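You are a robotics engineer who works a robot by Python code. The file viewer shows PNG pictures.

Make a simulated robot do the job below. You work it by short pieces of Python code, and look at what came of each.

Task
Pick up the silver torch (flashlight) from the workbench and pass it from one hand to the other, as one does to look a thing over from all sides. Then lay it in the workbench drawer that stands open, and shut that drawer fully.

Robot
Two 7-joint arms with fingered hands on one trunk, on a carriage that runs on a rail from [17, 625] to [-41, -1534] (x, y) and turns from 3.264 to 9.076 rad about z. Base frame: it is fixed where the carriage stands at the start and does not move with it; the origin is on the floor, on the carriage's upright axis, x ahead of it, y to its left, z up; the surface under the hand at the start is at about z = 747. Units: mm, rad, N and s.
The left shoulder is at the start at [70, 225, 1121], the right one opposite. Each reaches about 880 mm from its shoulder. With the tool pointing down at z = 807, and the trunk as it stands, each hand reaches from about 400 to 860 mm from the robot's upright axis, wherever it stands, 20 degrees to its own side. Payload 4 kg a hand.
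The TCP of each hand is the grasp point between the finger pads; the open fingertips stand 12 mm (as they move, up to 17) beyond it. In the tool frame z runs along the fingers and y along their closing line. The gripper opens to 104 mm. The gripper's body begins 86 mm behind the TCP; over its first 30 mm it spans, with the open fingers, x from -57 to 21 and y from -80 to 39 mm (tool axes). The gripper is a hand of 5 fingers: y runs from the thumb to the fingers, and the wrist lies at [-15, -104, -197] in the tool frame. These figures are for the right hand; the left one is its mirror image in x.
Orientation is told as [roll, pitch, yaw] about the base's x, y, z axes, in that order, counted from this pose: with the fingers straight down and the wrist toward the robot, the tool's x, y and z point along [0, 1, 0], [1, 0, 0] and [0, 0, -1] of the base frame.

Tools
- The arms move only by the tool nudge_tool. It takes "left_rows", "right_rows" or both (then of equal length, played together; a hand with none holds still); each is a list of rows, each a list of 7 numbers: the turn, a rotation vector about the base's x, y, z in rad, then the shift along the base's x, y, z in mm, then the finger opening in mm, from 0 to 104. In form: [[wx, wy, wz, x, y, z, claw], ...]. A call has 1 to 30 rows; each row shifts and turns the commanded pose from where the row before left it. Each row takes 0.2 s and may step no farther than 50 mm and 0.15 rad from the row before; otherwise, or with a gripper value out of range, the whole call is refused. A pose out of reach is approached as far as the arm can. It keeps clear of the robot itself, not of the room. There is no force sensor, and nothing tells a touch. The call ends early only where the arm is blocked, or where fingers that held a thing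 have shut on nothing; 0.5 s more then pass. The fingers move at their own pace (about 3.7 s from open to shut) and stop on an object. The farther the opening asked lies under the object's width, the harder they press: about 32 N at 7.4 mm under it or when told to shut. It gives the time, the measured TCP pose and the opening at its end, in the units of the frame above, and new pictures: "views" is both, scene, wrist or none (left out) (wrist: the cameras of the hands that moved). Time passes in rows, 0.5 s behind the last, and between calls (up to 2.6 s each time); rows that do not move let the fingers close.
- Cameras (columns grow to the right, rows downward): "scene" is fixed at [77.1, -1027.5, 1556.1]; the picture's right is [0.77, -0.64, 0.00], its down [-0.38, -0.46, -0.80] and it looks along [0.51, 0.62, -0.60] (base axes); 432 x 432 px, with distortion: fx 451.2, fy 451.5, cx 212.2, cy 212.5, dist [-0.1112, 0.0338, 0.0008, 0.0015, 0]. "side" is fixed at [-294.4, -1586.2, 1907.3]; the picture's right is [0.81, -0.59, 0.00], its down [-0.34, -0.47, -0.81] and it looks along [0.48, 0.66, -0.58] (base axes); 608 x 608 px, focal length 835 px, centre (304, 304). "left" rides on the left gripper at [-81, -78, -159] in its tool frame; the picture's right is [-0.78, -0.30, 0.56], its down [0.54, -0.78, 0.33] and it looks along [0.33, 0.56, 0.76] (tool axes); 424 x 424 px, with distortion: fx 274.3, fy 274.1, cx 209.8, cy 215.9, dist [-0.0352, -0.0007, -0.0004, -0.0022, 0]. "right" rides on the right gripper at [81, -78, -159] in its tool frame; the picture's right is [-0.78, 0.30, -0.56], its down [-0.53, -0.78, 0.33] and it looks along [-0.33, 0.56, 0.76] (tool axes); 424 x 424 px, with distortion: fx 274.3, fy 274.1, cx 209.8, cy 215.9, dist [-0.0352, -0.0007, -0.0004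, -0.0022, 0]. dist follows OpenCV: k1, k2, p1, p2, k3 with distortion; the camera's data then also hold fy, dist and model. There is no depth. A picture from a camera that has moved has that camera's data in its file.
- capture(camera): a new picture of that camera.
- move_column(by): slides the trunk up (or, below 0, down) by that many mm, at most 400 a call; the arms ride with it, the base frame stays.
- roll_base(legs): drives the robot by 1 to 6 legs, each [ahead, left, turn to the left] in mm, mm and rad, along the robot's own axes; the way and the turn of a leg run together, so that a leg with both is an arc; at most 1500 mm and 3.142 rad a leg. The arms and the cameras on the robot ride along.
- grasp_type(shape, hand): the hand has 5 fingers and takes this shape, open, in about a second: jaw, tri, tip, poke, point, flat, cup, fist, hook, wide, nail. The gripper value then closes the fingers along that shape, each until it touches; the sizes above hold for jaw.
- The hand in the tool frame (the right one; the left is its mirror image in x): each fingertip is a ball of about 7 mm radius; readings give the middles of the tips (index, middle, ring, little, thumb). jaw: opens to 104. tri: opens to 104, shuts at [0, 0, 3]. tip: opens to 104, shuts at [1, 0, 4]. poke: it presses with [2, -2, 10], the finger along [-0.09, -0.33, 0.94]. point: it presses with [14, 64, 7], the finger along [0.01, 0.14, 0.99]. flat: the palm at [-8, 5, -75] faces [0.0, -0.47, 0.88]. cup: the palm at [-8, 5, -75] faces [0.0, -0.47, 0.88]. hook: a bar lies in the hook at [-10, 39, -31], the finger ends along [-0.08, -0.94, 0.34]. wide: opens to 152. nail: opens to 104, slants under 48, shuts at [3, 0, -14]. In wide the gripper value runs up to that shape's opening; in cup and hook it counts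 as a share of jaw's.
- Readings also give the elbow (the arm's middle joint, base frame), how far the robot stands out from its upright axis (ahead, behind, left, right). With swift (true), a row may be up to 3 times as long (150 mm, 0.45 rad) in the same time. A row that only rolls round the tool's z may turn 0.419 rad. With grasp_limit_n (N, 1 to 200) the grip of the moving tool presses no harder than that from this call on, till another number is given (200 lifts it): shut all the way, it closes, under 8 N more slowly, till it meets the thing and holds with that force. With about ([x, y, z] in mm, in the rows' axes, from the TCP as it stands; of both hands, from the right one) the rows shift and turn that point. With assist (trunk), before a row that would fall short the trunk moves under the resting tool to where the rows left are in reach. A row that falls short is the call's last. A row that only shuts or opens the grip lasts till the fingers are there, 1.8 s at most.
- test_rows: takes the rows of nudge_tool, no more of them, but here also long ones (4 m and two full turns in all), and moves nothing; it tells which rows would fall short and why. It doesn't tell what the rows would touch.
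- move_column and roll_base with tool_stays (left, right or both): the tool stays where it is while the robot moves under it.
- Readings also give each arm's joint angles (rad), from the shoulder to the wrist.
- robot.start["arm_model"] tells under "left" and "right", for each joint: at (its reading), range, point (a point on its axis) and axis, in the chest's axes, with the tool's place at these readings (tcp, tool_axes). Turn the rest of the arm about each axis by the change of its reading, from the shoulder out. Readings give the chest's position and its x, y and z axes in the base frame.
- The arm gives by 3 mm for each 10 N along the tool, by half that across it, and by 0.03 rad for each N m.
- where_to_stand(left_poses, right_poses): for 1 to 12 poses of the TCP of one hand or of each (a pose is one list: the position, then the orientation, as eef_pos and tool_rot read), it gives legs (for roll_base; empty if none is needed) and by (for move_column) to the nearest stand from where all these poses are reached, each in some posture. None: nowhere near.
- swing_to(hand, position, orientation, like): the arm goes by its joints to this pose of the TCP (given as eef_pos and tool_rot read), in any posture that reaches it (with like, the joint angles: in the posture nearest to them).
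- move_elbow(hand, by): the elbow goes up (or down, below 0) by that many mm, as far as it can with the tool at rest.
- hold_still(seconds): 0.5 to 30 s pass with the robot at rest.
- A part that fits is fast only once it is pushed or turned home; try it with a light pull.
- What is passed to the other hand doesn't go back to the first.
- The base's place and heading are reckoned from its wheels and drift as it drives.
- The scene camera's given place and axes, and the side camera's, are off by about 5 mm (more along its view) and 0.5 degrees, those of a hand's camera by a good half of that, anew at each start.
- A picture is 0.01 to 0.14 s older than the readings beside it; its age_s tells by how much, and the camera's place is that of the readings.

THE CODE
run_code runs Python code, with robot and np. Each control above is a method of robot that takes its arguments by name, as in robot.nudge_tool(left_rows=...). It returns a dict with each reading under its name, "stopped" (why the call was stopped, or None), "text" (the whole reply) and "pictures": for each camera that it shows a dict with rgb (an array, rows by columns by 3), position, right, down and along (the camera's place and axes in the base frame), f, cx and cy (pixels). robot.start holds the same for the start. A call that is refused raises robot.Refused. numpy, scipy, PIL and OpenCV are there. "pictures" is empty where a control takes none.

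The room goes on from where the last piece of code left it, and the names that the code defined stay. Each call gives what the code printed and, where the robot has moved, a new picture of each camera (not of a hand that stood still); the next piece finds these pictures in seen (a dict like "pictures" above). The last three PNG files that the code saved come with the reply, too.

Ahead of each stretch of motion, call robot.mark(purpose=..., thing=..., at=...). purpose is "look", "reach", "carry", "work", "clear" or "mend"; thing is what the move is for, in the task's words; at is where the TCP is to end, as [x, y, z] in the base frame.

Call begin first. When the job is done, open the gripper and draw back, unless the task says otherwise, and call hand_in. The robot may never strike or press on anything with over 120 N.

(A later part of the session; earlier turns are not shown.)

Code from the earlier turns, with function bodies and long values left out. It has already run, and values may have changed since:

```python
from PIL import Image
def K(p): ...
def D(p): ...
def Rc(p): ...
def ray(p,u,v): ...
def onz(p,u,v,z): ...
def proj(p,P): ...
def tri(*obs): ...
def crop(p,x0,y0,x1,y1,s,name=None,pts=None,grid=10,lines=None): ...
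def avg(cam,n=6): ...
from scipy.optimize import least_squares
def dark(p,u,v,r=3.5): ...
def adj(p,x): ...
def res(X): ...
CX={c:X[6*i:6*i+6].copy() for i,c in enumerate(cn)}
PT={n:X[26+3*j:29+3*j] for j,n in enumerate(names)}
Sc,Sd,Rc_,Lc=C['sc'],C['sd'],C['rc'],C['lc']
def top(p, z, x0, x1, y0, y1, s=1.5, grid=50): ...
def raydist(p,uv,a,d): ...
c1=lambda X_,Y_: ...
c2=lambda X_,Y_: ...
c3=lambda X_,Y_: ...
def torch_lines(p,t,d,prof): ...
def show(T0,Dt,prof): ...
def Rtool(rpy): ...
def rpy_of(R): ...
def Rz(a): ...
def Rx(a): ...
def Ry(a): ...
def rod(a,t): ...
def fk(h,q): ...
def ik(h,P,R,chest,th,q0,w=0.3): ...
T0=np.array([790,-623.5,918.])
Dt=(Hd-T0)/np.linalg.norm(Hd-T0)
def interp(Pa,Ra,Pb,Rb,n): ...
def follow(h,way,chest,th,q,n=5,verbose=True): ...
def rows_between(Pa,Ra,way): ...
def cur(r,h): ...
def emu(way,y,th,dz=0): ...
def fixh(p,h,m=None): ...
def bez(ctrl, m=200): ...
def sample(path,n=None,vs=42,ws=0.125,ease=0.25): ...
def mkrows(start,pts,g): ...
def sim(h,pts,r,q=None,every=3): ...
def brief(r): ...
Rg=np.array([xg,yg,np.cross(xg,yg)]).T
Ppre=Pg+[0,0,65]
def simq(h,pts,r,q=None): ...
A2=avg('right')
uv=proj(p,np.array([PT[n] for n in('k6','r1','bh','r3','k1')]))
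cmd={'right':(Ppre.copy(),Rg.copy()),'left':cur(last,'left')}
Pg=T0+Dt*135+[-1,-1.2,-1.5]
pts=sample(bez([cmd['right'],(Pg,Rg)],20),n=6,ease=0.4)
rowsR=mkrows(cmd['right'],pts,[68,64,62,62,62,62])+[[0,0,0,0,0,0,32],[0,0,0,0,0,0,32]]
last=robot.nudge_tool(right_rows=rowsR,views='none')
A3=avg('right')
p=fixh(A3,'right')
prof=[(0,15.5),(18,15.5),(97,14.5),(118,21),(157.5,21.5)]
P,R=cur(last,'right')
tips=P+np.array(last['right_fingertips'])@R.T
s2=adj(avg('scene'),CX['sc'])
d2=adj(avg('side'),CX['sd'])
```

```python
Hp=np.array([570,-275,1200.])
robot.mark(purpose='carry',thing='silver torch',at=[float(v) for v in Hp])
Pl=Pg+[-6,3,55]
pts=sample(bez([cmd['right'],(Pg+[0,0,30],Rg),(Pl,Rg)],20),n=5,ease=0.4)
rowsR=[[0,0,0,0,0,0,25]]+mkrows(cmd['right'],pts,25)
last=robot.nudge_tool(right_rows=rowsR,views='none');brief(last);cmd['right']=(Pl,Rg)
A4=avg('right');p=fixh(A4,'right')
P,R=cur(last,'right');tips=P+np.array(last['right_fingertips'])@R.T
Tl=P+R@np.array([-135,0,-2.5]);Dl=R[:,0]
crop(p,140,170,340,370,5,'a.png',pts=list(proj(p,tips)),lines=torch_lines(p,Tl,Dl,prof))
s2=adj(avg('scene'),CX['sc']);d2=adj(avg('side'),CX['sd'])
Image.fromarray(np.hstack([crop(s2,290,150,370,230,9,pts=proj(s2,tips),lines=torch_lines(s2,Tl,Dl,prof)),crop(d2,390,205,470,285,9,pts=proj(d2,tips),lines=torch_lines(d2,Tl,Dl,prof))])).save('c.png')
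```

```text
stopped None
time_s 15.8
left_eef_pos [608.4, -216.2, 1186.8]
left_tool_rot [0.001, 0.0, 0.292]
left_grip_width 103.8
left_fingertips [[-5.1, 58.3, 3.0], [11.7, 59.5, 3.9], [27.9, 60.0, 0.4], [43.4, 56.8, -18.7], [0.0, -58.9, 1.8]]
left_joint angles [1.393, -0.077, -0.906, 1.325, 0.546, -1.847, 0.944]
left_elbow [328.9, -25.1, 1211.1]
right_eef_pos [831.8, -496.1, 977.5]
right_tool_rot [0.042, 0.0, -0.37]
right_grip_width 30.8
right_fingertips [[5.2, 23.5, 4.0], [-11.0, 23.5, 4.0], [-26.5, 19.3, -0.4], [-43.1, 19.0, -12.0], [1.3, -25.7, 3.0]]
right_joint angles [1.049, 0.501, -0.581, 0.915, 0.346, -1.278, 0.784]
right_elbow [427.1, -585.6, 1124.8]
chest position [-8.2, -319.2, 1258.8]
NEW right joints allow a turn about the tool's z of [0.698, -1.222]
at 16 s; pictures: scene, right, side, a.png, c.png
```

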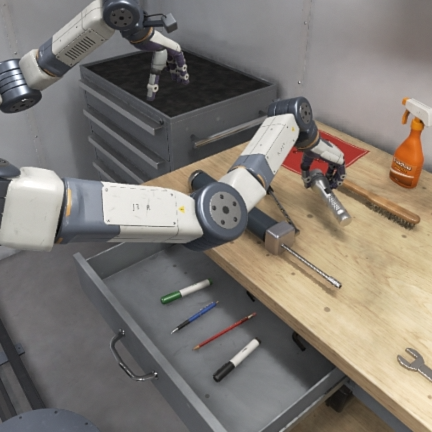

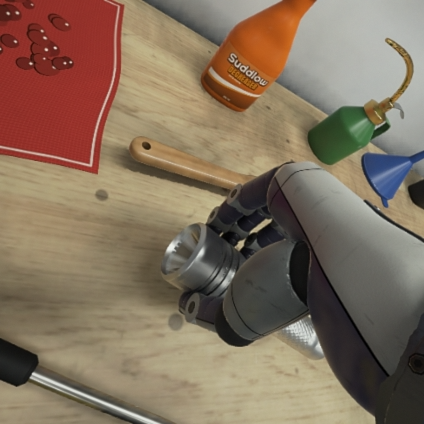

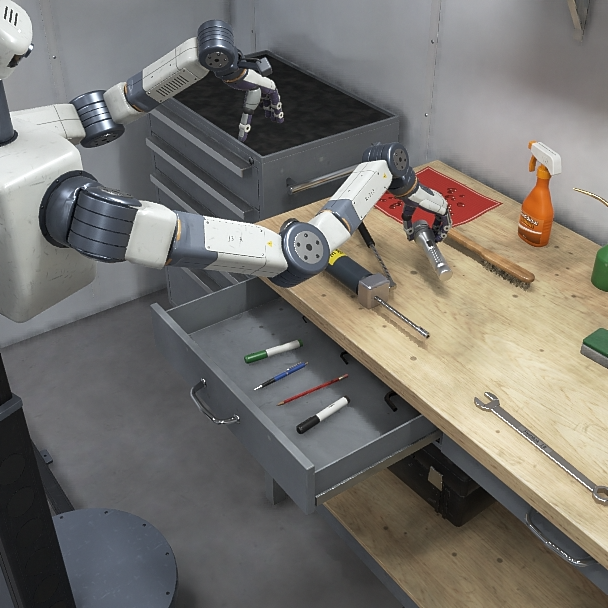

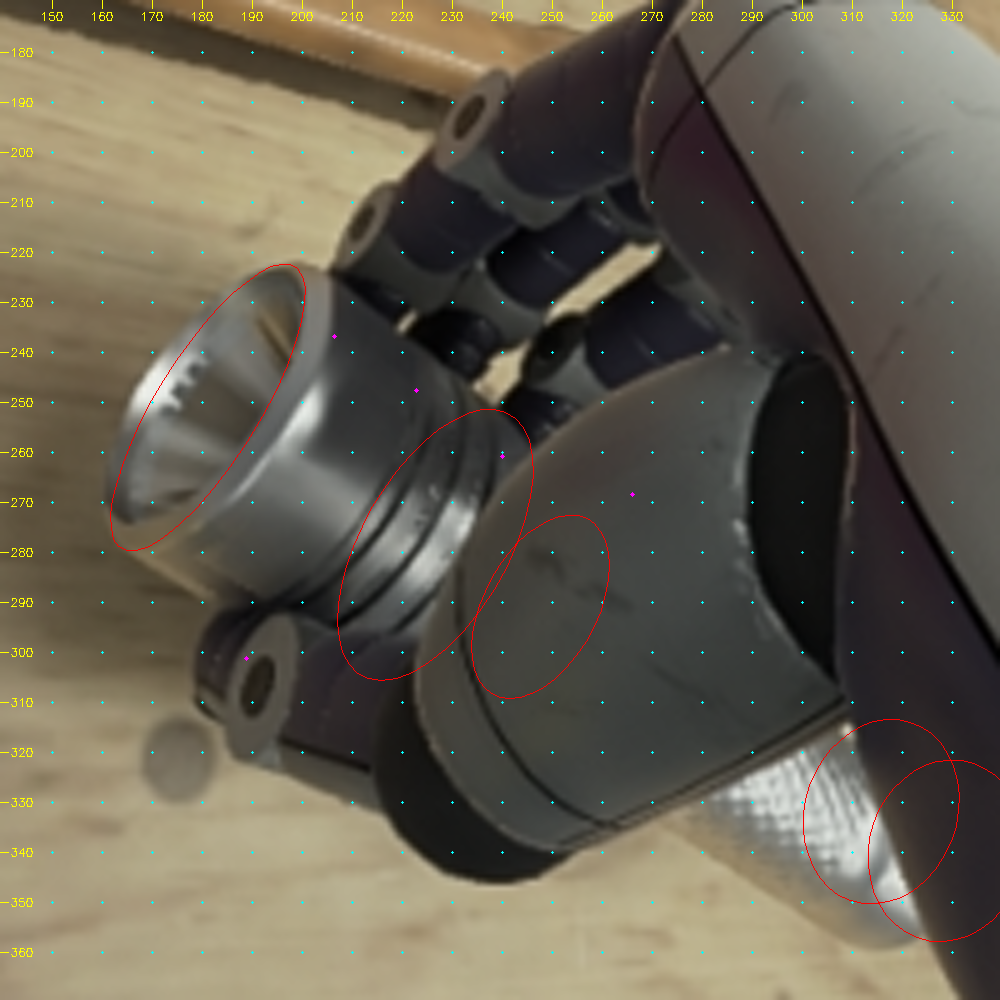

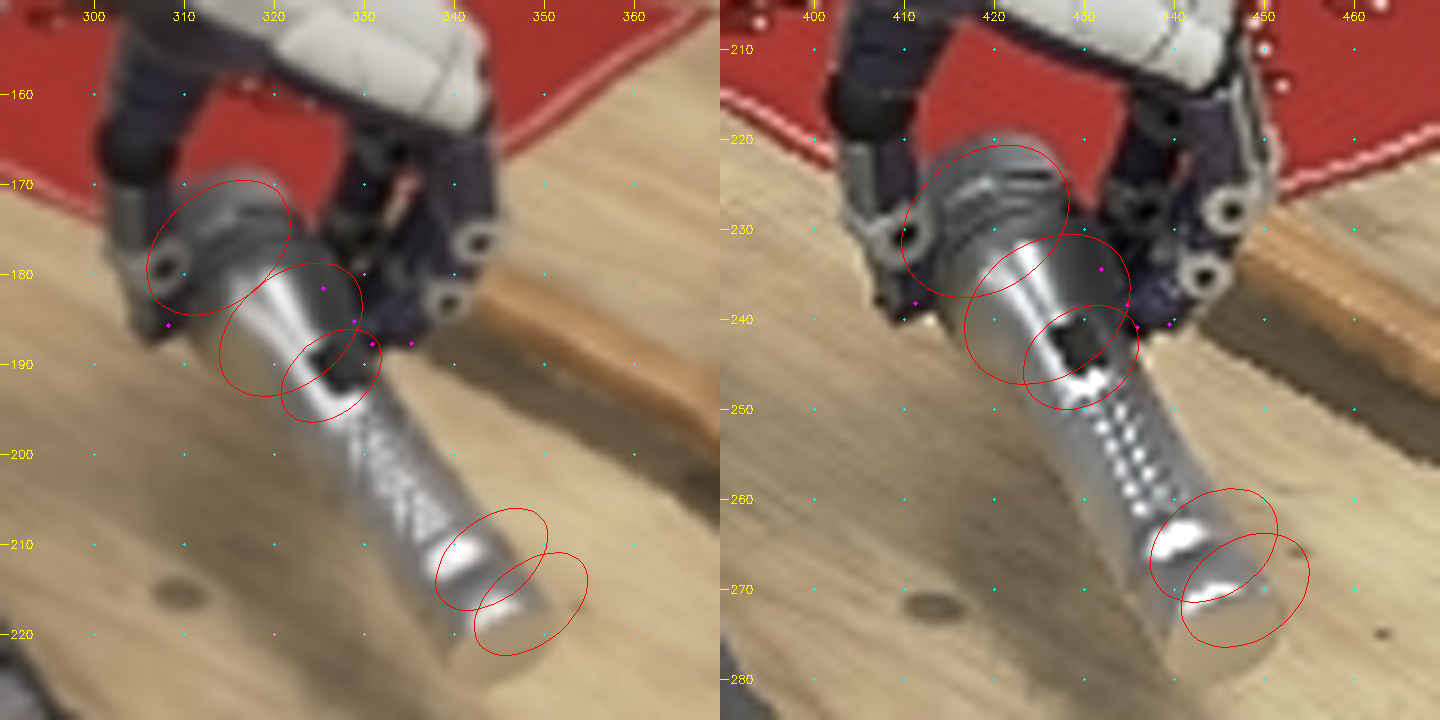

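```python
print('cabinet corner',tri((Sc,170,118),(Sd,262,156)))
RHr=Rtool([np.pi/2-0.06,0,0]);RHl=Rtool([-np.pi/2,0,0])
ptsR=sample(bez([cmd['right'],([800,-470,1180],Rtool([0.8,0,-0.25])),(Hp,RHr)]))
n=len(ptsR)
Plp=Hp+[0,95,-80]
ptsL=sample(bez([cmd['left'],([590,-160,1150],Rtool([-0.8,0,0.15])),(Plp,RHl)]),n=n)
rowsR=mkrows(cmd['right'],ptsR,25);rowsL=mkrows(cmd['left'],ptsL,66)
print(n,np.max([np.linalg.norm(x[:3]) for x in rowsL+rowsR]))
print([np.round(P+R@[-135,0,18]).astype(int).tolist() for P,R in ptsR])
qR=sim('right',ptsR,last);qL=sim('left',ptsL,last)
print(robot.test_rows(right_rows=rowsR+[[0]*6+[25]],left_rows=rowsL+[[0,0,0,0,-95,0,66]])['text'])
```

```text
cabinet corner (array([879.647, 192.283, 887.688]), [0.3, 0.3])
16 0.12265410775193235
[[783, -619, 959], [781, -614, 967], [778, -607, 976], [773, -595, 988], [765, -578, 999], [755, -557, 1009], [742, -532, 1018], [727, -505, 1027], [710, -474, 1034], [689, -439, 1041], [666, -402, 1048], [640, -363, 1053], [615, -327, 1058], [595, -299, 1061], [580, -278, 1063], [570, -265, 1064]]
right 0 [ 830. -494.  988.] err 0.0 [ 1.04  0.53 -0.57  0.96  0.38 -1.29  0.79] elbow [ 426. -593. 1122.]
right 3 [ 812. -480. 1049.] err 0.0 [ 0.99  0.64 -0.47  1.2   0.6  -1.3   0.84] elbow [ 411. -632. 1120.]
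right 6 [ 768. -443. 1118.] err 0.0 [ 0.86  0.74 -0.34  1.47  0.87 -1.24  0.99] elbow [ 386. -671. 1108.]
right 9 [ 702. -387. 1166.] err 0.0 [ 0.67  0.76 -0.19  1.76  1.03 -1.1   1.18] elbow [ 353. -687. 1075.]
right 12 [ 618. -316. 1193.] err 0.0 [ 0.45  0.63 -0.1   2.03  1.   -0.92  1.35] elbow [ 314. -664. 1019.]
right 15 [ 570. -275. 1200.] err 0.0 [ 0.35  0.5  -0.11  2.15  0.93 -0.83  1.4 ] elbow [ 287. -634.  985.]
left 0 [ 607. -213. 1185.] err 0.0 [ 1.5   0.03 -1.08  1.35  0.78 -1.73  1.08] elbow [ 322.    7. 1244.]
left 3 [ 601. -198. 1173.] err 0.0 [ 1.59  0.29 -1.3   1.52  1.09 -1.36  1.27] elbow [ 289.   87. 1271.]
left 6 [ 593. -182. 1157.] err 0.0 [ 1.41  0.49 -1.21  1.64  1.19 -1.03  1.26] elbow [ 246.  142. 1216.]
left 9 [ 584. -175. 1142.] err 0.0 [ 1.17  0.59 -1.08  1.65  1.4  -0.73  1.09] elbow [ 206.  161. 1153.]
left 12 [ 575. -176. 1128.] err 0.0 [ 0.87  0.53 -0.84  1.59  1.76 -0.61  0.69] elbow [ 177.  137. 1075.]
left 15 [ 570. -180. 1120.] err 0.0 [ 0.68  0.39 -0.62  1.52  1.87 -0.71  0.49] elbow [ 165.   91. 1021.]
every row is in reach
left fingertips at the last pose, as now bent (base frame): [[628.0, -278.0, 1126.0], [629.0, -279.0, 1109.0], [630.0, -275.0, 1092.0], [627.0, -256.0, 1077.0], [511.0, -277.0, 1120.0]]
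right fingertips at the last pose, as now bent (base frame): [[594.0, -270.0, 1205.0], [594.0, -271.0, 1189.0], [589.0, -276.0, 1173.0], [589.0, -289.0, 1158.0], [544.0, -272.0, 1201.0]]
at 16 s; pictures: scene, side
```

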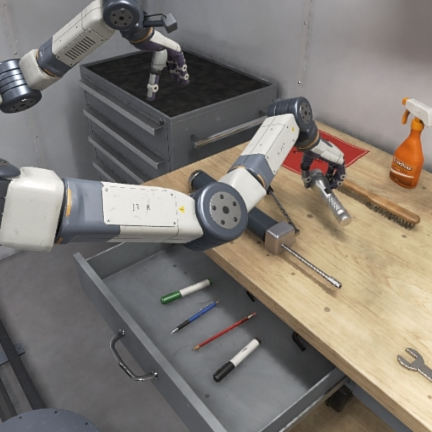

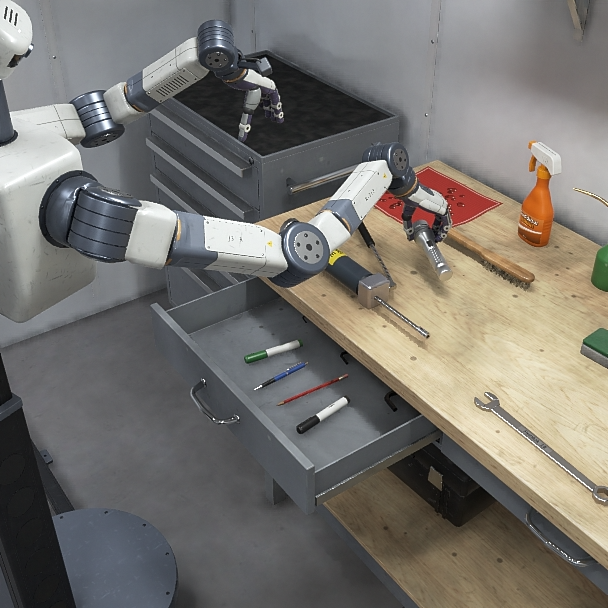

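```python
RHr=Rtool([np.pi/2-0.09,0,0])
ptsR=sample(bez([cmd['right'],([800,-470,1180],Rtool([0.8,0,-0.25])),(Hp,RHr)]),n=18)
ptsL=sample(bez([cmd['left'],([590,-160,1150],Rtool([-0.8,0,0.15])),(Plp,RHl)]),n=18)
rowsR=mkrows(cmd['right'],ptsR,25);rowsL=mkrows(cmd['left'],ptsL,66)
robot.mark(purpose='carry',thing='silver torch',at=[float(v) for v in Hp])
last=robot.nudge_tool(right_rows=rowsR,left_rows=rowsL,views='none');brief(last)
cmd['right']=(Hp,RHr);cmd['left']=(Plp,RHl)
```

```text
stopped None
time_s 19.7
left_eef_pos [570.2, -179.1, 1120.2]
left_tool_rot [-1.573, -0.002, -0.002]
left_grip_width 67.2
left_fingertips [[-5.9, 40.2, 4.2], [10.2, 40.2, 3.7], [27.1, 40.0, -0.1], [41.5, 42.8, -12.0], [0.5, -39.9, 3.5]]
left_joint angles [0.576, 0.206, -0.358, 1.52, 1.62, -0.918, 0.538]
left_elbow [164.4, 33.4, 993.7]
right_eef_pos [568.7, -273.8, 1200.3]
right_tool_rot [1.482, -0.003, 0.0]
right_grip_width 30.7
right_fingertips [[5.6, 23.3, 4.7], [-11.0, 23.5, 4.0], [-26.5, 19.3, -0.4], [-43.1, 19.0, -12.0], [-0.6, -27.3, 3.2]]
right_joint angles [0.353, 0.297, 0.019, 2.154, 0.911, -1.031, 1.237]
right_elbow [277.6, -573.7, 964.1]
chest position [-8.6, -318.2, 1260.1]
NEW left joints allow a turn about the tool's z of [1.745, -2.269]
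NEW right joints allow a turn about the tool's z of [1.92, -0.524]
at 20 s; pictures: scene, right, left, side
```

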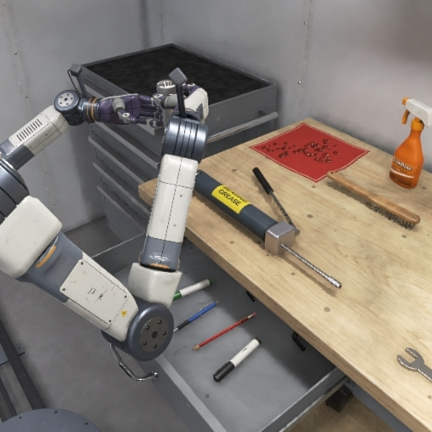

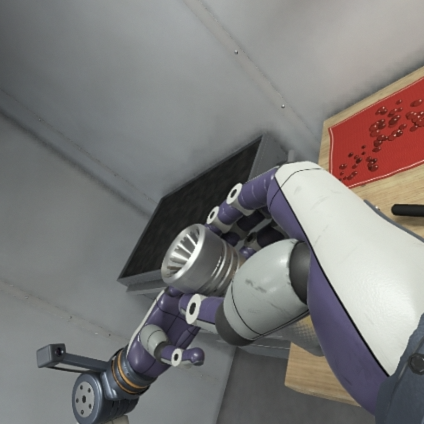

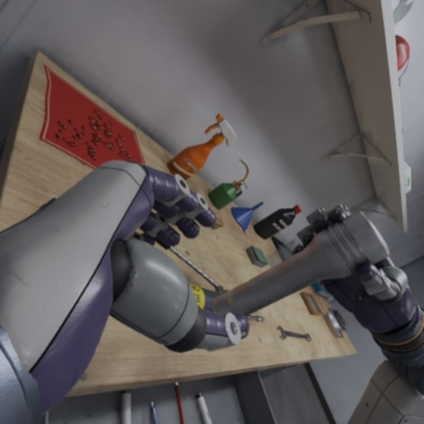

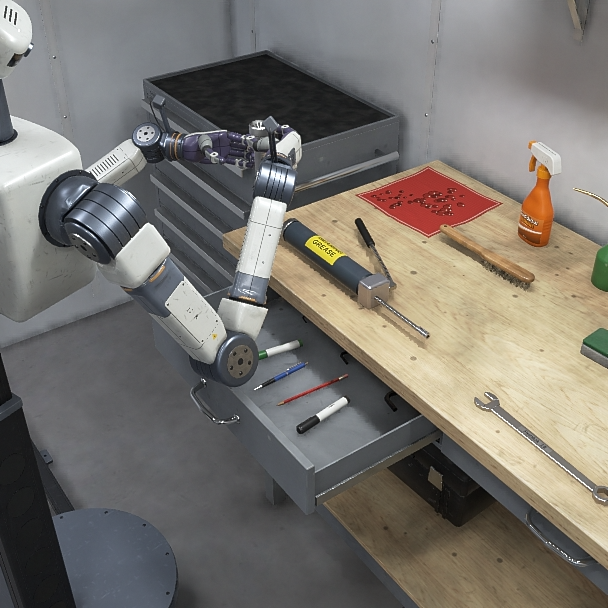

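```python
A5={h:fixh(avg(h),h) for h in('right','left')}
P,R=cur(last,'right');tipsR=P+np.array(last['right_fingertips'])@R.T
PL,RL=cur(last,'left');tipsL=PL+np.array(last['left_fingertips'])@RL.T
Hc=P+R@np.array([0,-1.5,-3]);Tl=P+R@np.array([-134,-4,10]);Dl=(Hc-Tl)/np.linalg.norm(Hc-Tl)
def gam(p,g=0.65):
    q=dict(p);q['rgb']=(255*(p['rgb']/255.)**g).astype(np.uint8);return q
crop(A5['right'],150,200,350,400,5,'a.png',pts=list(proj(A5['right'],np.vstack([tipsR,tipsL]))),lines=torch_lines(A5['right'],Tl,Dl,prof))
crop(gam(A5['left']),180,170,424,360,5,'b.png',pts=list(proj(A5['left'],np.vstack([tipsR,tipsL]))),lines=torch_lines(A5['left'],Tl,Dl,prof))
s2=adj(avg('scene'),CX['sc']);d2=adj(avg('side'),CX['sd'])
Image.fromarray(np.hstack([crop(s2,130,70,210,150,9,pts=proj(s2,tipsL),lines=torch_lines(s2,Tl,Dl,prof)),crop(d2,220,110,300,190,9,pts=proj(d2,tipsL),lines=torch_lines(d2,Tl,Dl,prof))])).save('c.png')
print(Tl,Dl)
```

```text
[ 565.103 -275.722 1065.93 ] [ 0.016 -0.008  1.   ]
at 20 s; pictures: a.png, b.png, c.png
```

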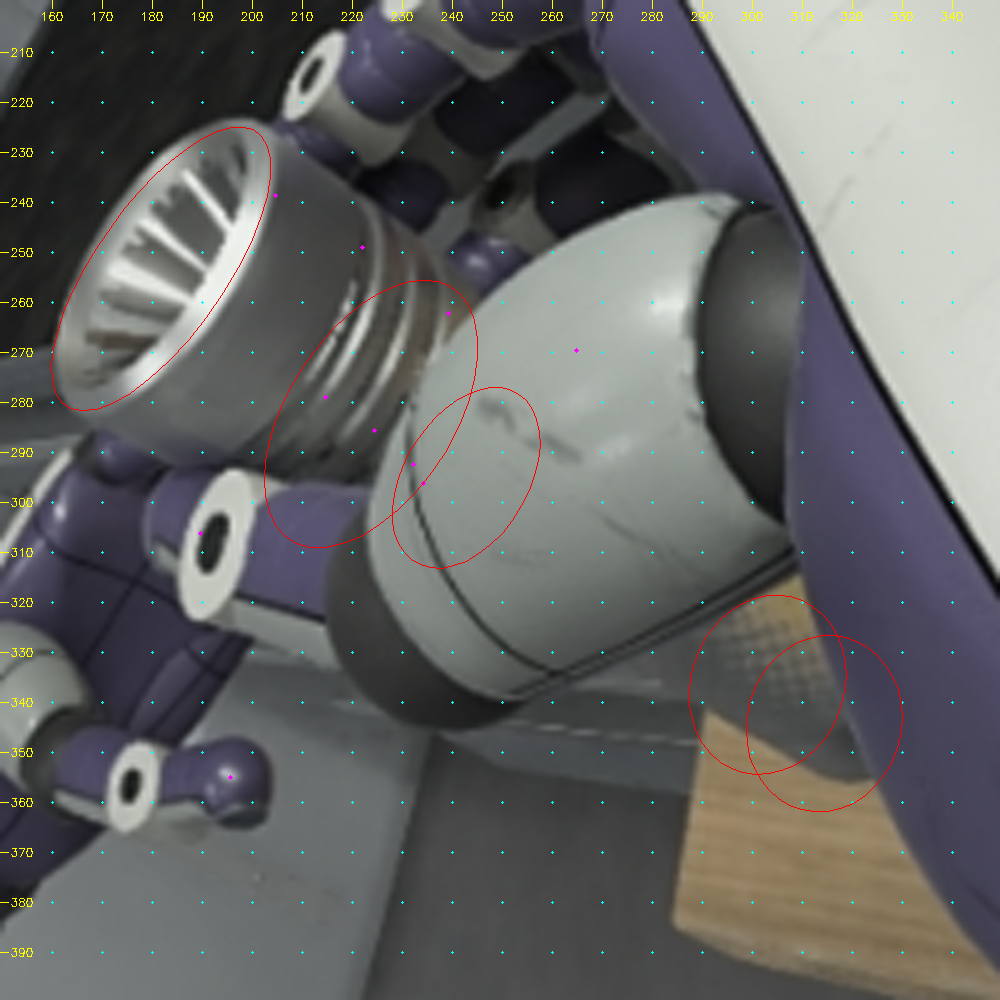

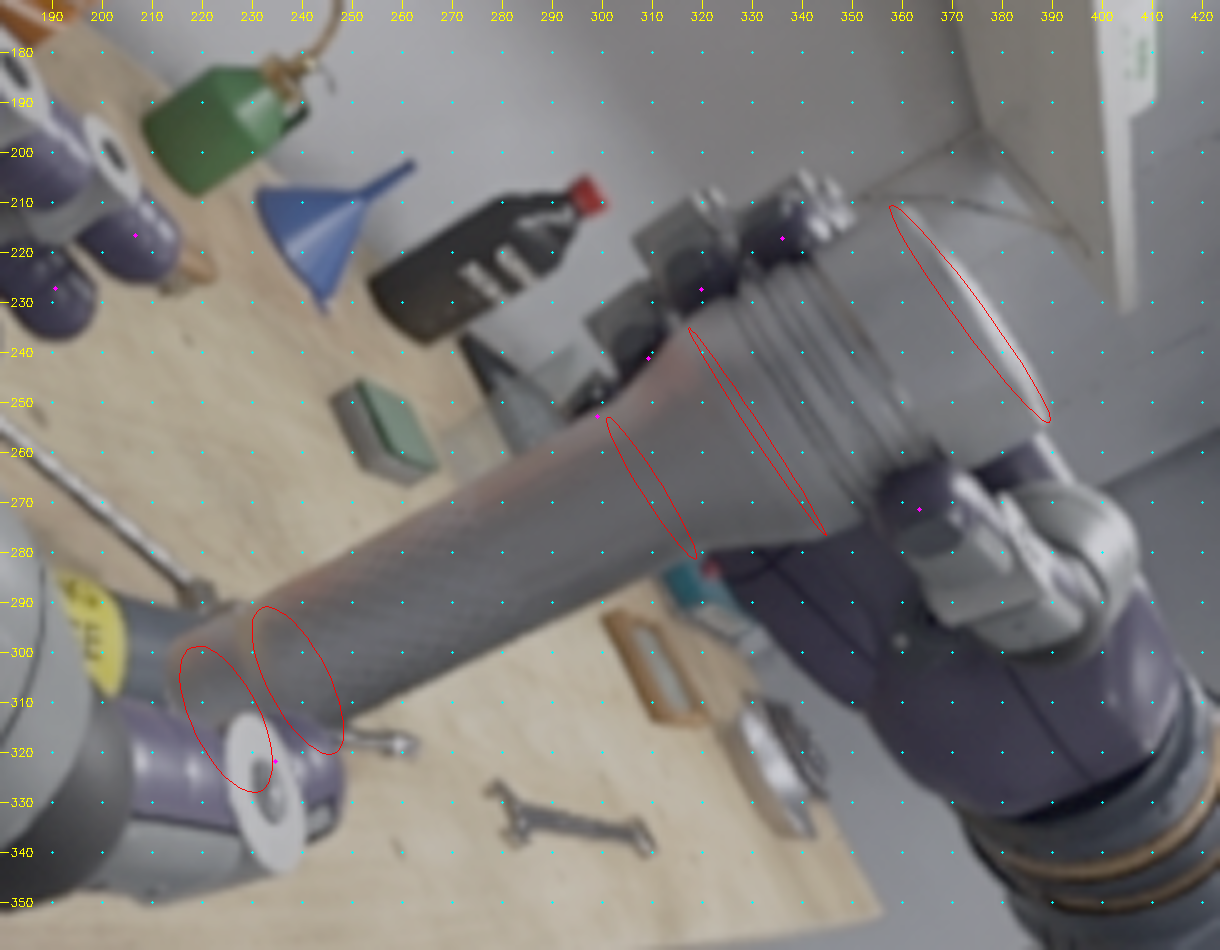

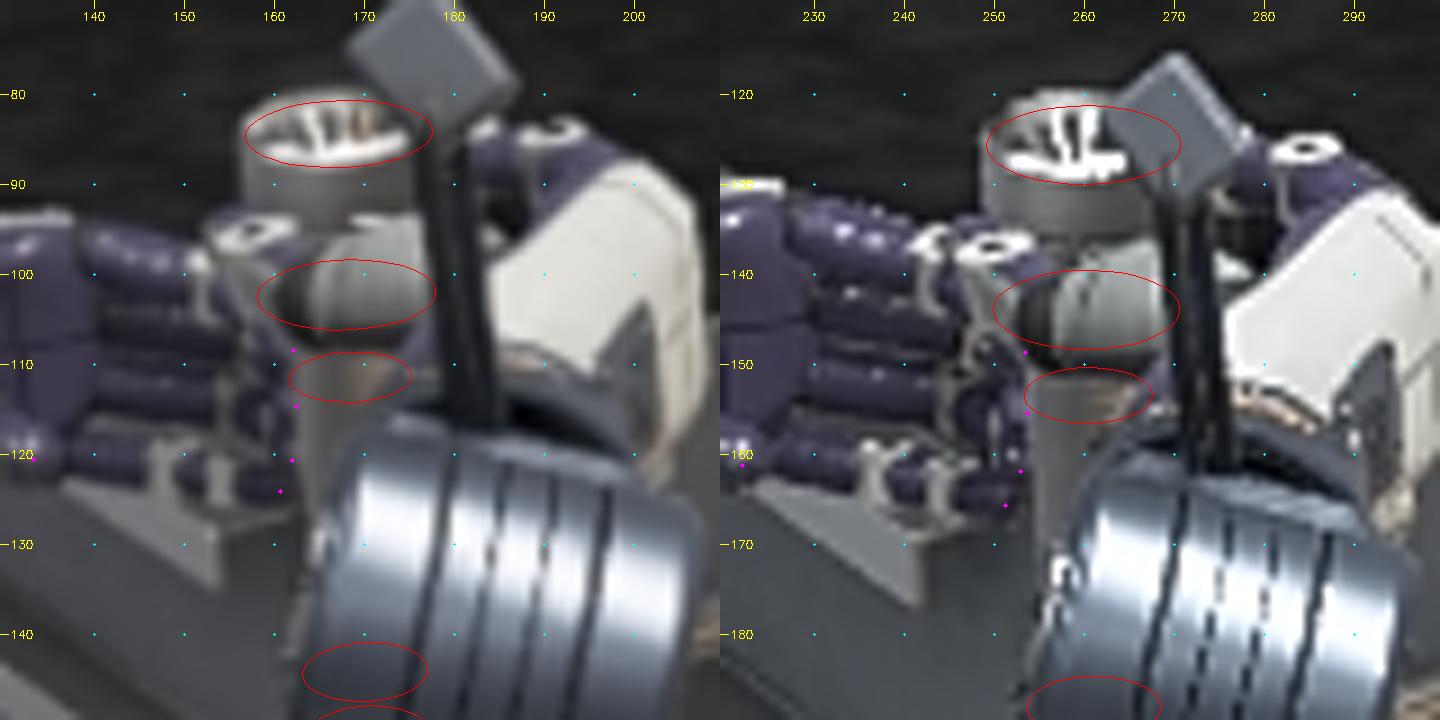

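```python
cl=lambda X_,Y_:(180+(X_+.5)/5-.5,170+(Y_+.5)/5-.5)
cr=lambda X_,Y_:(150+(X_+.5)/5-.5,200+(Y_+.5)/5-.5)
Hf,e=tri((A5['right'],*cr(161,265)),(A5['left'],*cl(971,311)));print(Hf,e)
edges=[('left',cl(*q)) for q in[(300,578),(450,497),(560,438),(380,704),(520,636),(660,566)]]+[('right',cr(*q)) for q in[(710,713),(770,741)]]
def f(x):
    a=x[:3];d=np.array([x[3],x[4],1]);d/=np.linalg.norm(d)
    return np.concatenate([[raydist(A5[h],uv,a,d)-x[5] for h,uv in edges],(a-Hf),[(x[5]-14.3)]])
o=least_squares(f,list(Hf)+[0,0,14.5]);print(o.x,o.fun)
Dh=np.array([o.x[3],o.x[4],1]);Dh/=np.linalg.norm(Dh);Th=o.x[:3]-Dh*159.5;print(Th,Dh,Th+Dh*58)
prof=[(0,15.5),(18,15.5),(98,14.3),(119,21),(159.5,21.5)]
Image.fromarray(np.hstack([crop(A5['right'],150,200,350,390,4,lines=torch_lines(A5['right'],Th,Dh,prof)),crop(gam(A5['left']),180,170,424,360,4,lines=torch_lines(A5['left'],Th,Dh,prof))])).save('a.png')
print(tipsR,(tipsR-Th)@Dh)
```

```text
[ 567.257 -277.837 1223.55 ] [0.5, 0.5]
[ 567.282 -277.799 1223.55    -0.018    0.016   14.284] [-0.024  0.049 -0.022  0.054  0.046 -0.177  0.472 -0.415  0.025  0.038 -0.    -0.016]
[ 570.102 -280.293 1064.095] [-0.018  0.016  1.   ] [ 569.076 -279.386 1122.078]
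[[ 591.984 -268.622 1205.531]
 [ 592.234 -270.791 1189.059]
 [ 588.079 -276.548 1173.998]
 [ 587.826 -289.575 1158.491]
 [ 541.403 -270.666 1199.337]] [141.193 124.687 109.614  93.912 135.862]
at 20 s; pictures: a.png
```

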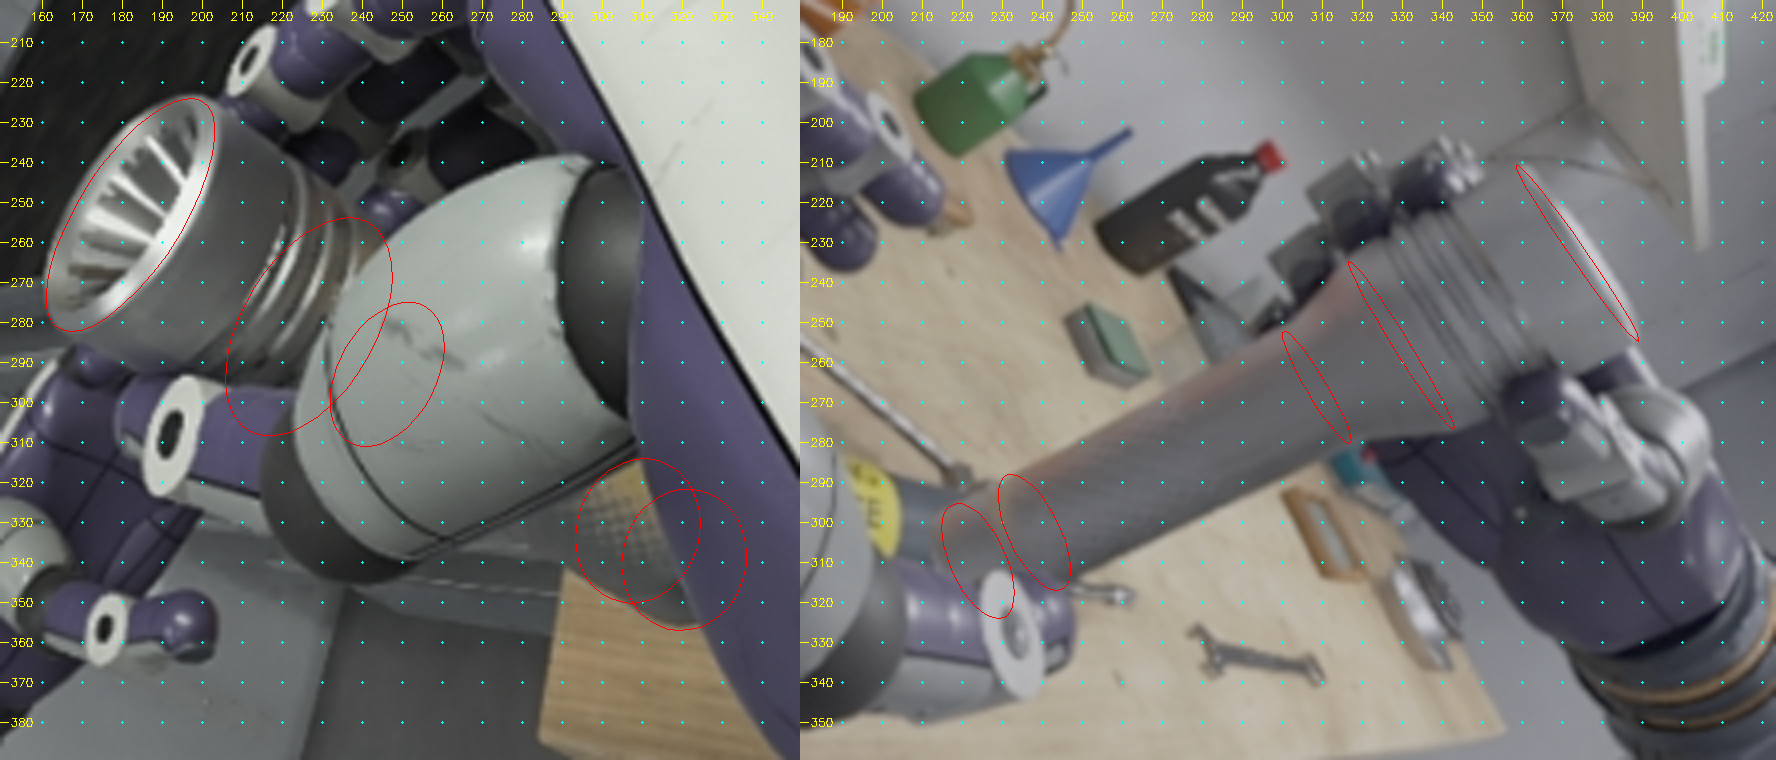

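```python
xl=-Dh;zl=np.array([0,-1.,0]);zl-=xl*(zl@xl);zl/=np.linalg.norm(zl);RLg=np.array([xl,np.cross(zl,xl),zl]).T
PLg=Th+Dh*60+[0.8,-1.0,0];print(PLg,rpy_of(RLg))
pts=sample(bez([cmd['left'],(PLg+[0,45,0],RLg),(PLg,RLg)],40),n=7,ease=0.4)
rowsL=mkrows(cmd['left'],pts,[62,58,54,52,52,52,52])+[[0,0,0,0,0,0,18],[0,0,0,0,0,0,18]]
robot.mark(purpose='reach',thing='silver torch',at=[float(v) for v in PLg])
last=robot.nudge_tool(left_rows=rowsL,views='none');brief(last);cmd['left']=(PLg,RLg)
A6={h:fixh(avg(h),h) for h in('right','left')}
Image.fromarray(np.hstack([crop(A6['right'],120,180,360,420,4,lines=torch_lines(A6['right'],Th,Dh,prof)),crop(gam(A6['left']),110,130,424,370,4,lines=torch_lines(A6['left'],Th,Dh,prof))])).save('a.png')
```

```text
[ 569.841 -280.354 1124.078] [-1.586 -0.018  0.   ]
stopped None
time_s 23.0
left_eef_pos [570.1, -281.1, 1123.1]
left_tool_rot [-1.582, -0.021, -0.003]
left_grip_width 20.5
left_fingertips [[-4.9, 14.9, 2.5], [10.8, 16.5, 2.7], [28.3, 17.2, 0.3], [42.8, 15.0, -13.4], [0.1, -19.1, 1.9]]
left_joint angles [0.66, 0.213, -0.695, 1.562, 1.599, -0.586, 0.651]
left_elbow [185.2, 33.3, 1003.9]
right_eef_pos [569.4, -274.9, 1200.1]
right_tool_rot [1.482, -0.001, 0.0]
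right_grip_width 31.0
right_fingertips [[7.0, 23.0, 4.1], [-11.0, 23.5, 4.0], [-27.8, 18.9, -0.1], [-43.1, 19.0, -12.0], [-0.2, -26.7, 2.8]]
right_joint angles [0.354, 0.297, 0.017, 2.15, 0.913, -1.031, 1.236]
right_elbow [278.8, -572.2, 963.5]
chest position [-8.6, -318.3, 1259.8]
NEW left joints allow a turn about the tool's z of [1.745, -2.443]
at 23 s; pictures: scene, left, side
```

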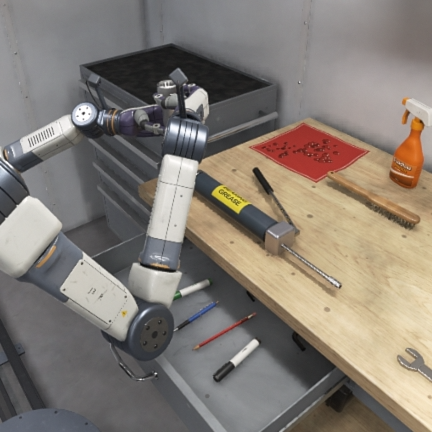

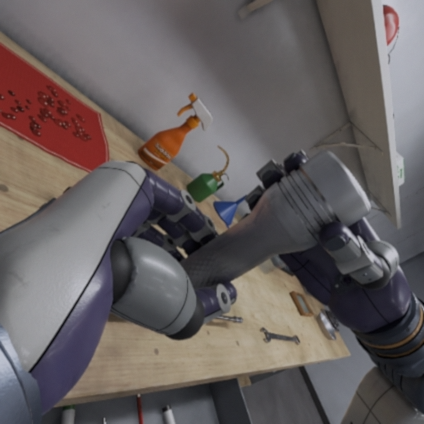

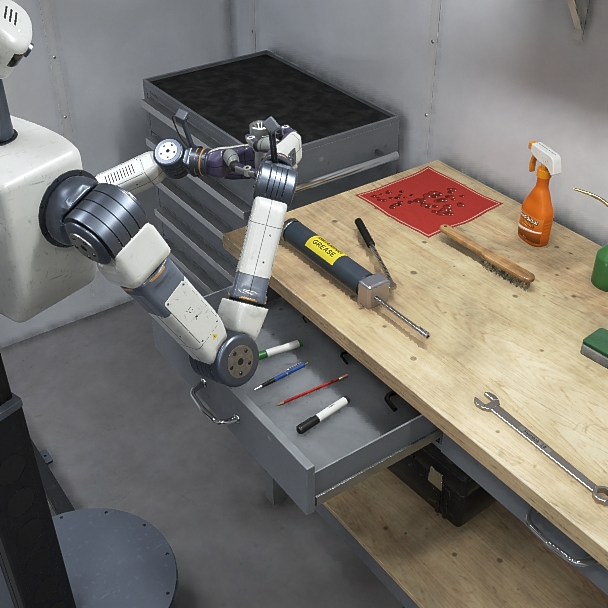

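View /workdir/runs/start0/a.png

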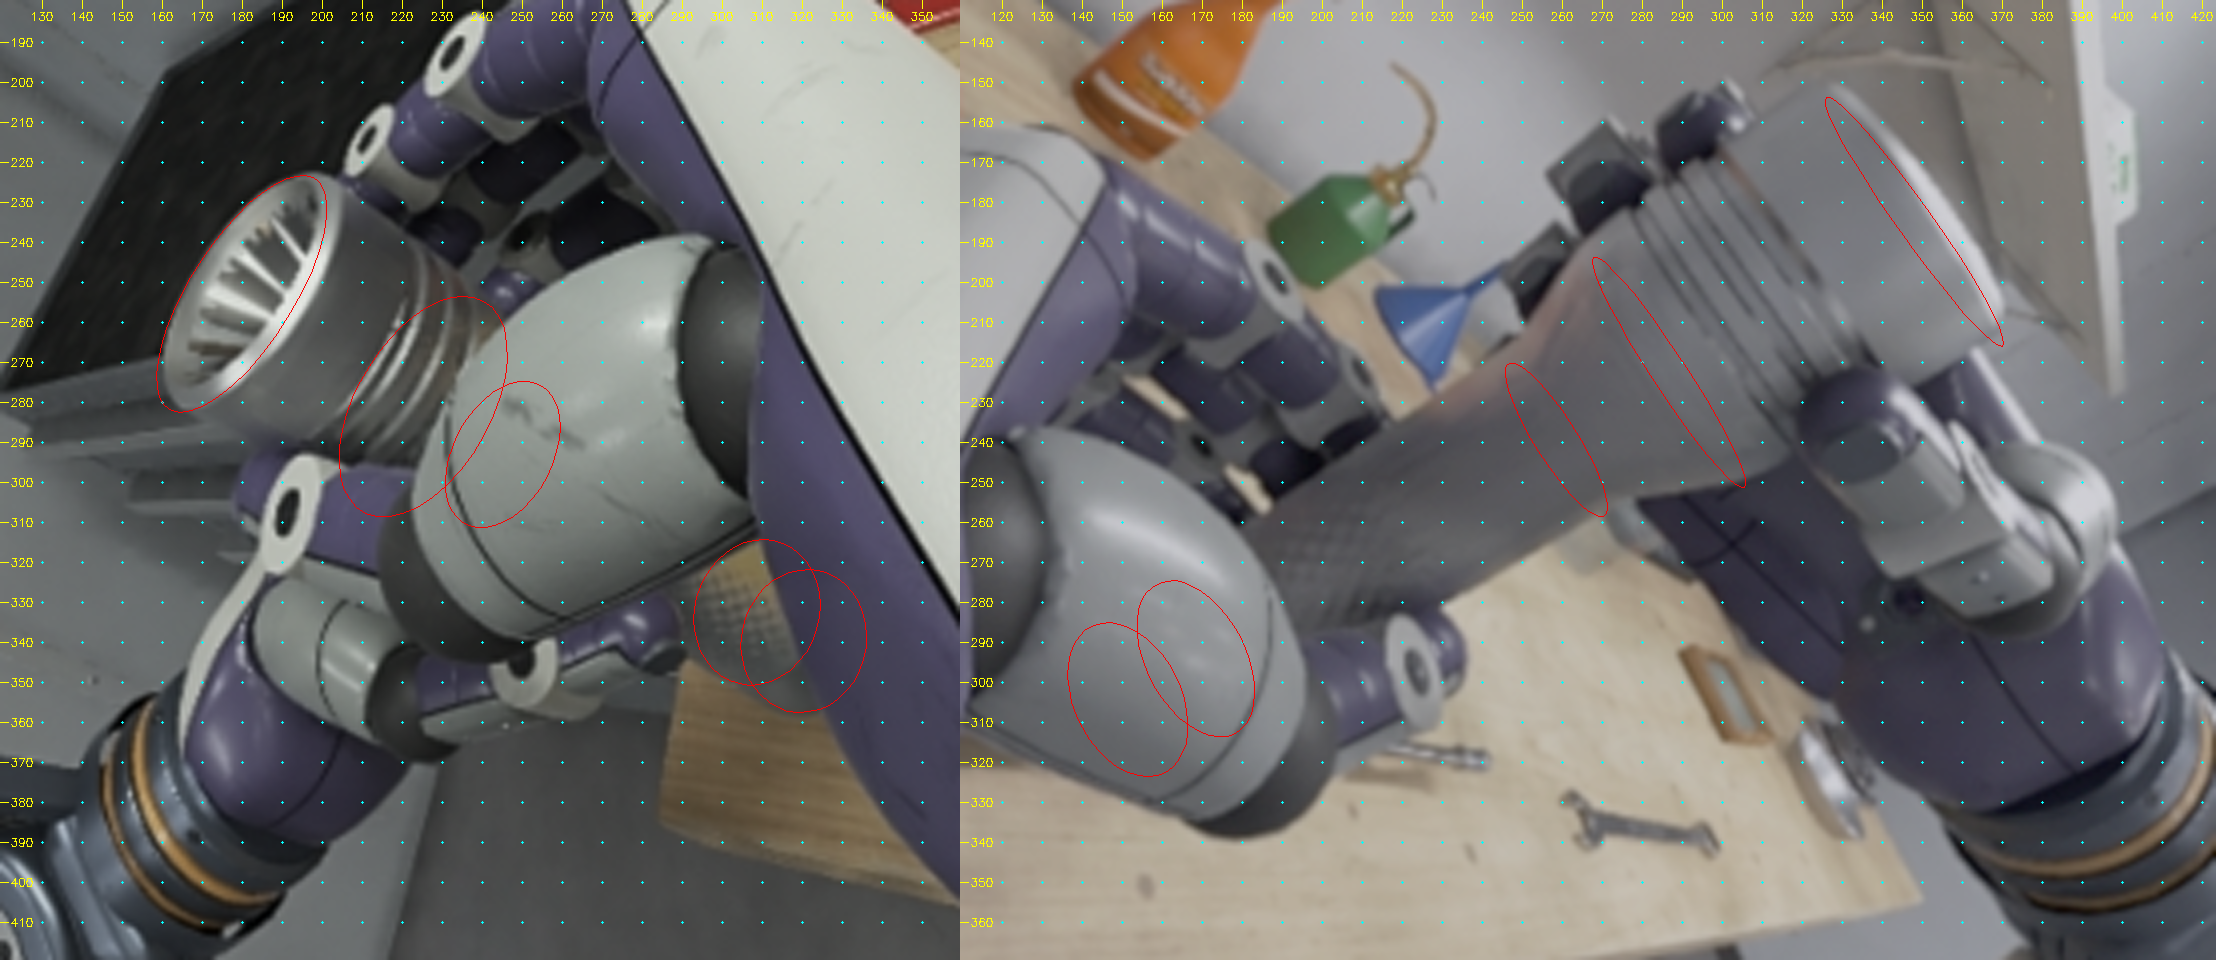

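```python
yawB=-0.0265;RB=Rz(yawB);OB=np.array([294,-798.4,0])   # bench frame: origin at the open front's right outer corner
toB=lambda P:(np.array(P)-OB)@RB
frB=lambda p:OB+RB@np.array(p,float)
print(toB(PT['c1']),toB([310,-213,858]),toB([593,-827,744]),toB([421,-225.4,749]),toB([433.7,-388,760]),toB(PT['h1']),toB(PT['h2']))
BOX={'front':([0,0,744],[15,585,858]),'handle':([-42,218,790],[0,366,810]),'top':([242,-900,865],[920,686,902]),'wl':([15,575,745],[315,581,838]),'wr':([15,4,745],[315,10,838]),'gun':([330,100,902],[430,600,965])}
def dbox(P,b):
    p=toB(P);lo,hi=np.array(b[0]),np.array(b[1]);return np.linalg.norm(np.maximum(0,np.maximum(lo-p,p-hi)),axis=-1)
def handpts(h,g):
    m=1 if h=='right' else -1;o=g/2+7;L_=[]
    for x in(8,-11,-28,-46):
        for y,z,r in((o,3,8),(o+12,-18,9),(max(o+8,32),-40,10),(26,-75,14),(0,-100,20)): L_.append((m*x,y,z,r))
    L_+=[(0,-o,3,8),(0,-o-8,-20,10),(0,-max(o,38),-50,14),(0,-45,-80,18),(-15*m,-50,-120,36),(-15*m,-75,-158,40),(-15*m,-104,-197,52),(81*m,-78,-159,28)]
    return np.array(L_,float)
def clear(h,pts,g,EL=None,boxes=None):
    boxes=boxes or BOX;H=handpts(h,g);out={}
    for i,(P,R) in enumerate(pts):
        W=P+H[:,:3]@R.T;rr=H[:,3]
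        if EL is not None:
            w=W[-2];W=np.vstack([W]+[w+(EL[i]-w)*t for t in np.linspace(.1,1,10)]);rr=np.concatenate([rr,[50]*9+[65]])
        for n,b in boxes.items():
            d=dbox(W,b)-rr
            if n not in out or d.min()<out[n][0]: out[n]=(round(float(d.min())),i,int(d.argmin()))
    return out
Rpush=Rtool([0,-1.2,yawB]);Ppush=frB([-35,170,788])
P1=Hp+[0,-60,0]
pathR=bez([cmd['right'],(Hp+[0,-200,0],RHr),([430,-620,1010],Rtool([0.7,-0.6,0.3])),([215,-640,960],Rtool([0.1,-0.9,0.1])),(Ppush,Rpush)])
ptsR=sample(pathR);print(len(ptsR))
Q,E,EL=simq('right',ptsR,last)
for i in range(0,len(ptsR),2): print(np.round(ptsR[i][0]),np.round(Q[i],2),round(E[i],1),np.round(EL[i]))
print(clear('right',ptsR,60,EL))
print(robot.test_rows(right_rows=mkrows(cmd['right'],ptsR,60)+[[0,0,0,330,-9,0,14]])['text'])
Rpl=Rtool([0,0,-np.pi/2+yawB]);Pov=np.array([445,-311,880.])
pathL=bez([cmd['left'],([470,-290,1100],Rtool([-0.6,0,-1.0])),(Pov+[0,0,110],Rpl),(Pov,Rpl)])
ptsL=sample(pathL);print(len(ptsL))
ptsL2=ptsL+interp(Pov,Rpl,[445,-311,766],Rpl,5)
Q,E,EL=simq('left',ptsL2,last)
for i in range(0,len(ptsL2),2): print(np.round(ptsL2[i][0]),np.round(Q[i],2),round(E[i],1),np.round(EL[i]))
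print(clear('left',ptsL2,46,EL))
print(robot.test_rows(left_rows=mkrows(cmd['left'],ptsL,12)+[[0,0,0,0,0,-114,12]])['text'])
```

```text
[242.    685.68  901.946] [  0.483 585.618 858.   ] [299.653 -20.667 744.   ] [111.773 576.164 749.   ] [128.777 413.958 760.   ] [ -2.666 357.728 800.709] [ -3.958 225.69  803.916]
23
[ 570. -288. 1200.] [ 0.34  0.34  0.04  2.16  0.96 -1.02  1.23] 0.0 [ 276. -586.  964.]
[ 566. -329. 1195.] [ 0.27  0.43  0.14  2.17  1.1  -1.01  1.16] 0.0 [ 261. -622.  968.]
[ 552. -388. 1178.] [ 0.12  0.51  0.31  2.19  1.29 -1.01  0.98] 0.0 [ 224. -662.  970.]
[ 520. -455. 1145.] [-0.1   0.51  0.55  2.22  1.47 -1.04  0.66] 0.0 [ 162. -685.  968.]
[ 477. -511. 1103.] [-0.31  0.4   0.78  2.27  1.58 -1.11  0.3 ] 0.0 [  89. -675.  962.]
[ 428. -555. 1059.] [-0.45  0.19  0.97  2.32  1.66 -1.17 -0.1 ] 0.0 [  17. -629.  957.]
[ 378. -587. 1015.] [-0.58 -0.04  1.09  2.32  1.76 -1.17 -0.54] 0.0 [ -47. -568.  970.]
[ 331. -610.  970.] [-0.78 -0.22  1.05  2.26  1.98 -1.04 -1.09] 0.0 [-112. -524. 1013.]
[ 289. -624.  921.] [-0.94 -0.32  0.89  2.11  2.33 -0.96 -1.73] 0.0 [-149. -500. 1056.]
[ 262. -630.  868.] [-0.93 -0.36  0.79  1.88  2.6  -1.04 -2.23] 0.0 [-147. -484. 1055.]
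[ 258. -629.  819.] [-0.79 -0.37  0.8   1.63  2.7  -1.2  -2.47] 0.0 [-118. -471. 1024.]
[ 264. -628.  788.] [-0.66 -0.37  0.87  1.46  2.69 -1.31 -2.54] 0.0 [ -89. -463.  998.]
{'front': (11, 22, 15), 'handle': (34, 22, 0), 'top': (145, 11, 15), 'wl': (313, 0, 15), 'wr': (111, 22, 15), 'gun': (145, 8, 15)}
right hand would fall short: row 18 (row 18: the arm would meet the robot's body; short by 28.0 mm and 0.105 rad; another posture of the arm reaches the last pose; with assist the robot looks for a place from which the rows are in reach)
right fingertips at the last pose, as now bent (base frame): [[606.0, -630.0, 809.0], [605.0, -647.0, 810.0], [599.0, -664.0, 806.0], [588.0, -679.0, 811.0], [586.0, -636.0, 762.0]]
23
[ 567. -281. 1123.] [ 0.68  0.22 -0.7   1.56  1.62 -0.61  0.62] 0.0 [ 188.   39. 1008.]
[ 558. -282. 1121.] [ 0.71  0.23 -0.71  1.53  1.68 -0.7   0.52] 0.0 [ 196.   45. 1017.]
[ 545. -283. 1116.] [ 0.77  0.23 -0.71  1.5   1.72 -0.84  0.39] 0.0 [ 208.   49. 1030.]
[ 529. -285. 1107.] [ 0.84  0.23 -0.74  1.45  1.74 -1.    0.25] 0.0 [ 224.   52. 1048.]
[ 514. -288. 1096.] [ 0.91  0.22 -0.79  1.42  1.75 -1.12  0.1 ] 0.0 [ 239.   53. 1066.]
[ 499. -291. 1081.] [ 0.98  0.21 -0.87  1.4   1.74 -1.21 -0.04] 0.0 [ 252.   53. 1084.]
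[ 485. -295. 1062.] [ 1.05  0.21 -0.96  1.41  1.73 -1.25 -0.18] 0.0 [ 262.   54. 1101.]
[ 472. -299. 1038.] [ 1.1   0.2  -1.08  1.44  1.71 -1.26 -0.32] 0.0 [ 270.   54. 1115.]
[ 460. -303. 1005.] [ 1.13  0.2  -1.19  1.48  1.65 -1.23 -0.46] 0.0 [ 274.   54. 1122.]
[ 450. -308.  960.] [ 1.12  0.2  -1.3   1.51  1.57 -1.18 -0.6 ] 0.0 [ 272.   51. 1117.]
[ 446. -310.  911.] [ 1.07  0.19 -1.38  1.5   1.49 -1.11 -0.71] 0.0 [ 266.   46. 1101.]
[ 445. -311.  880.] [ 1.03  0.18 -1.4   1.46  1.47 -1.07 -0.77] 0.0 [ 261.   42. 1089.]
[ 445. -311.  834.] [ 0.96  0.16 -1.42  1.37  1.45 -1.02 -0.85] 0.0 [ 252.   31. 1069.]
[ 445. -311.  789.] [ 0.9   0.13 -1.43  1.26  1.44 -0.97 -0.95] 0.0 [ 242.   17. 1050.]
{'front': (51, 27, 27), 'handle': (145, 26, 1), 'top': (38, 27, 19), 'wl': (22, 27, 23), 'wr': (430, 24, 1), 'gun': (108, 0, 18)}
every row is in reach
left fingertips at the last pose, as now bent (base frame): [[440.0, -327.0, 763.0], [456.0, -327.0, 763.0], [473.0, -329.0, 766.0], [488.0, -327.0, 779.0], [446.0, -292.0, 764.0]]
at 23 s; pictures: scene, side
```

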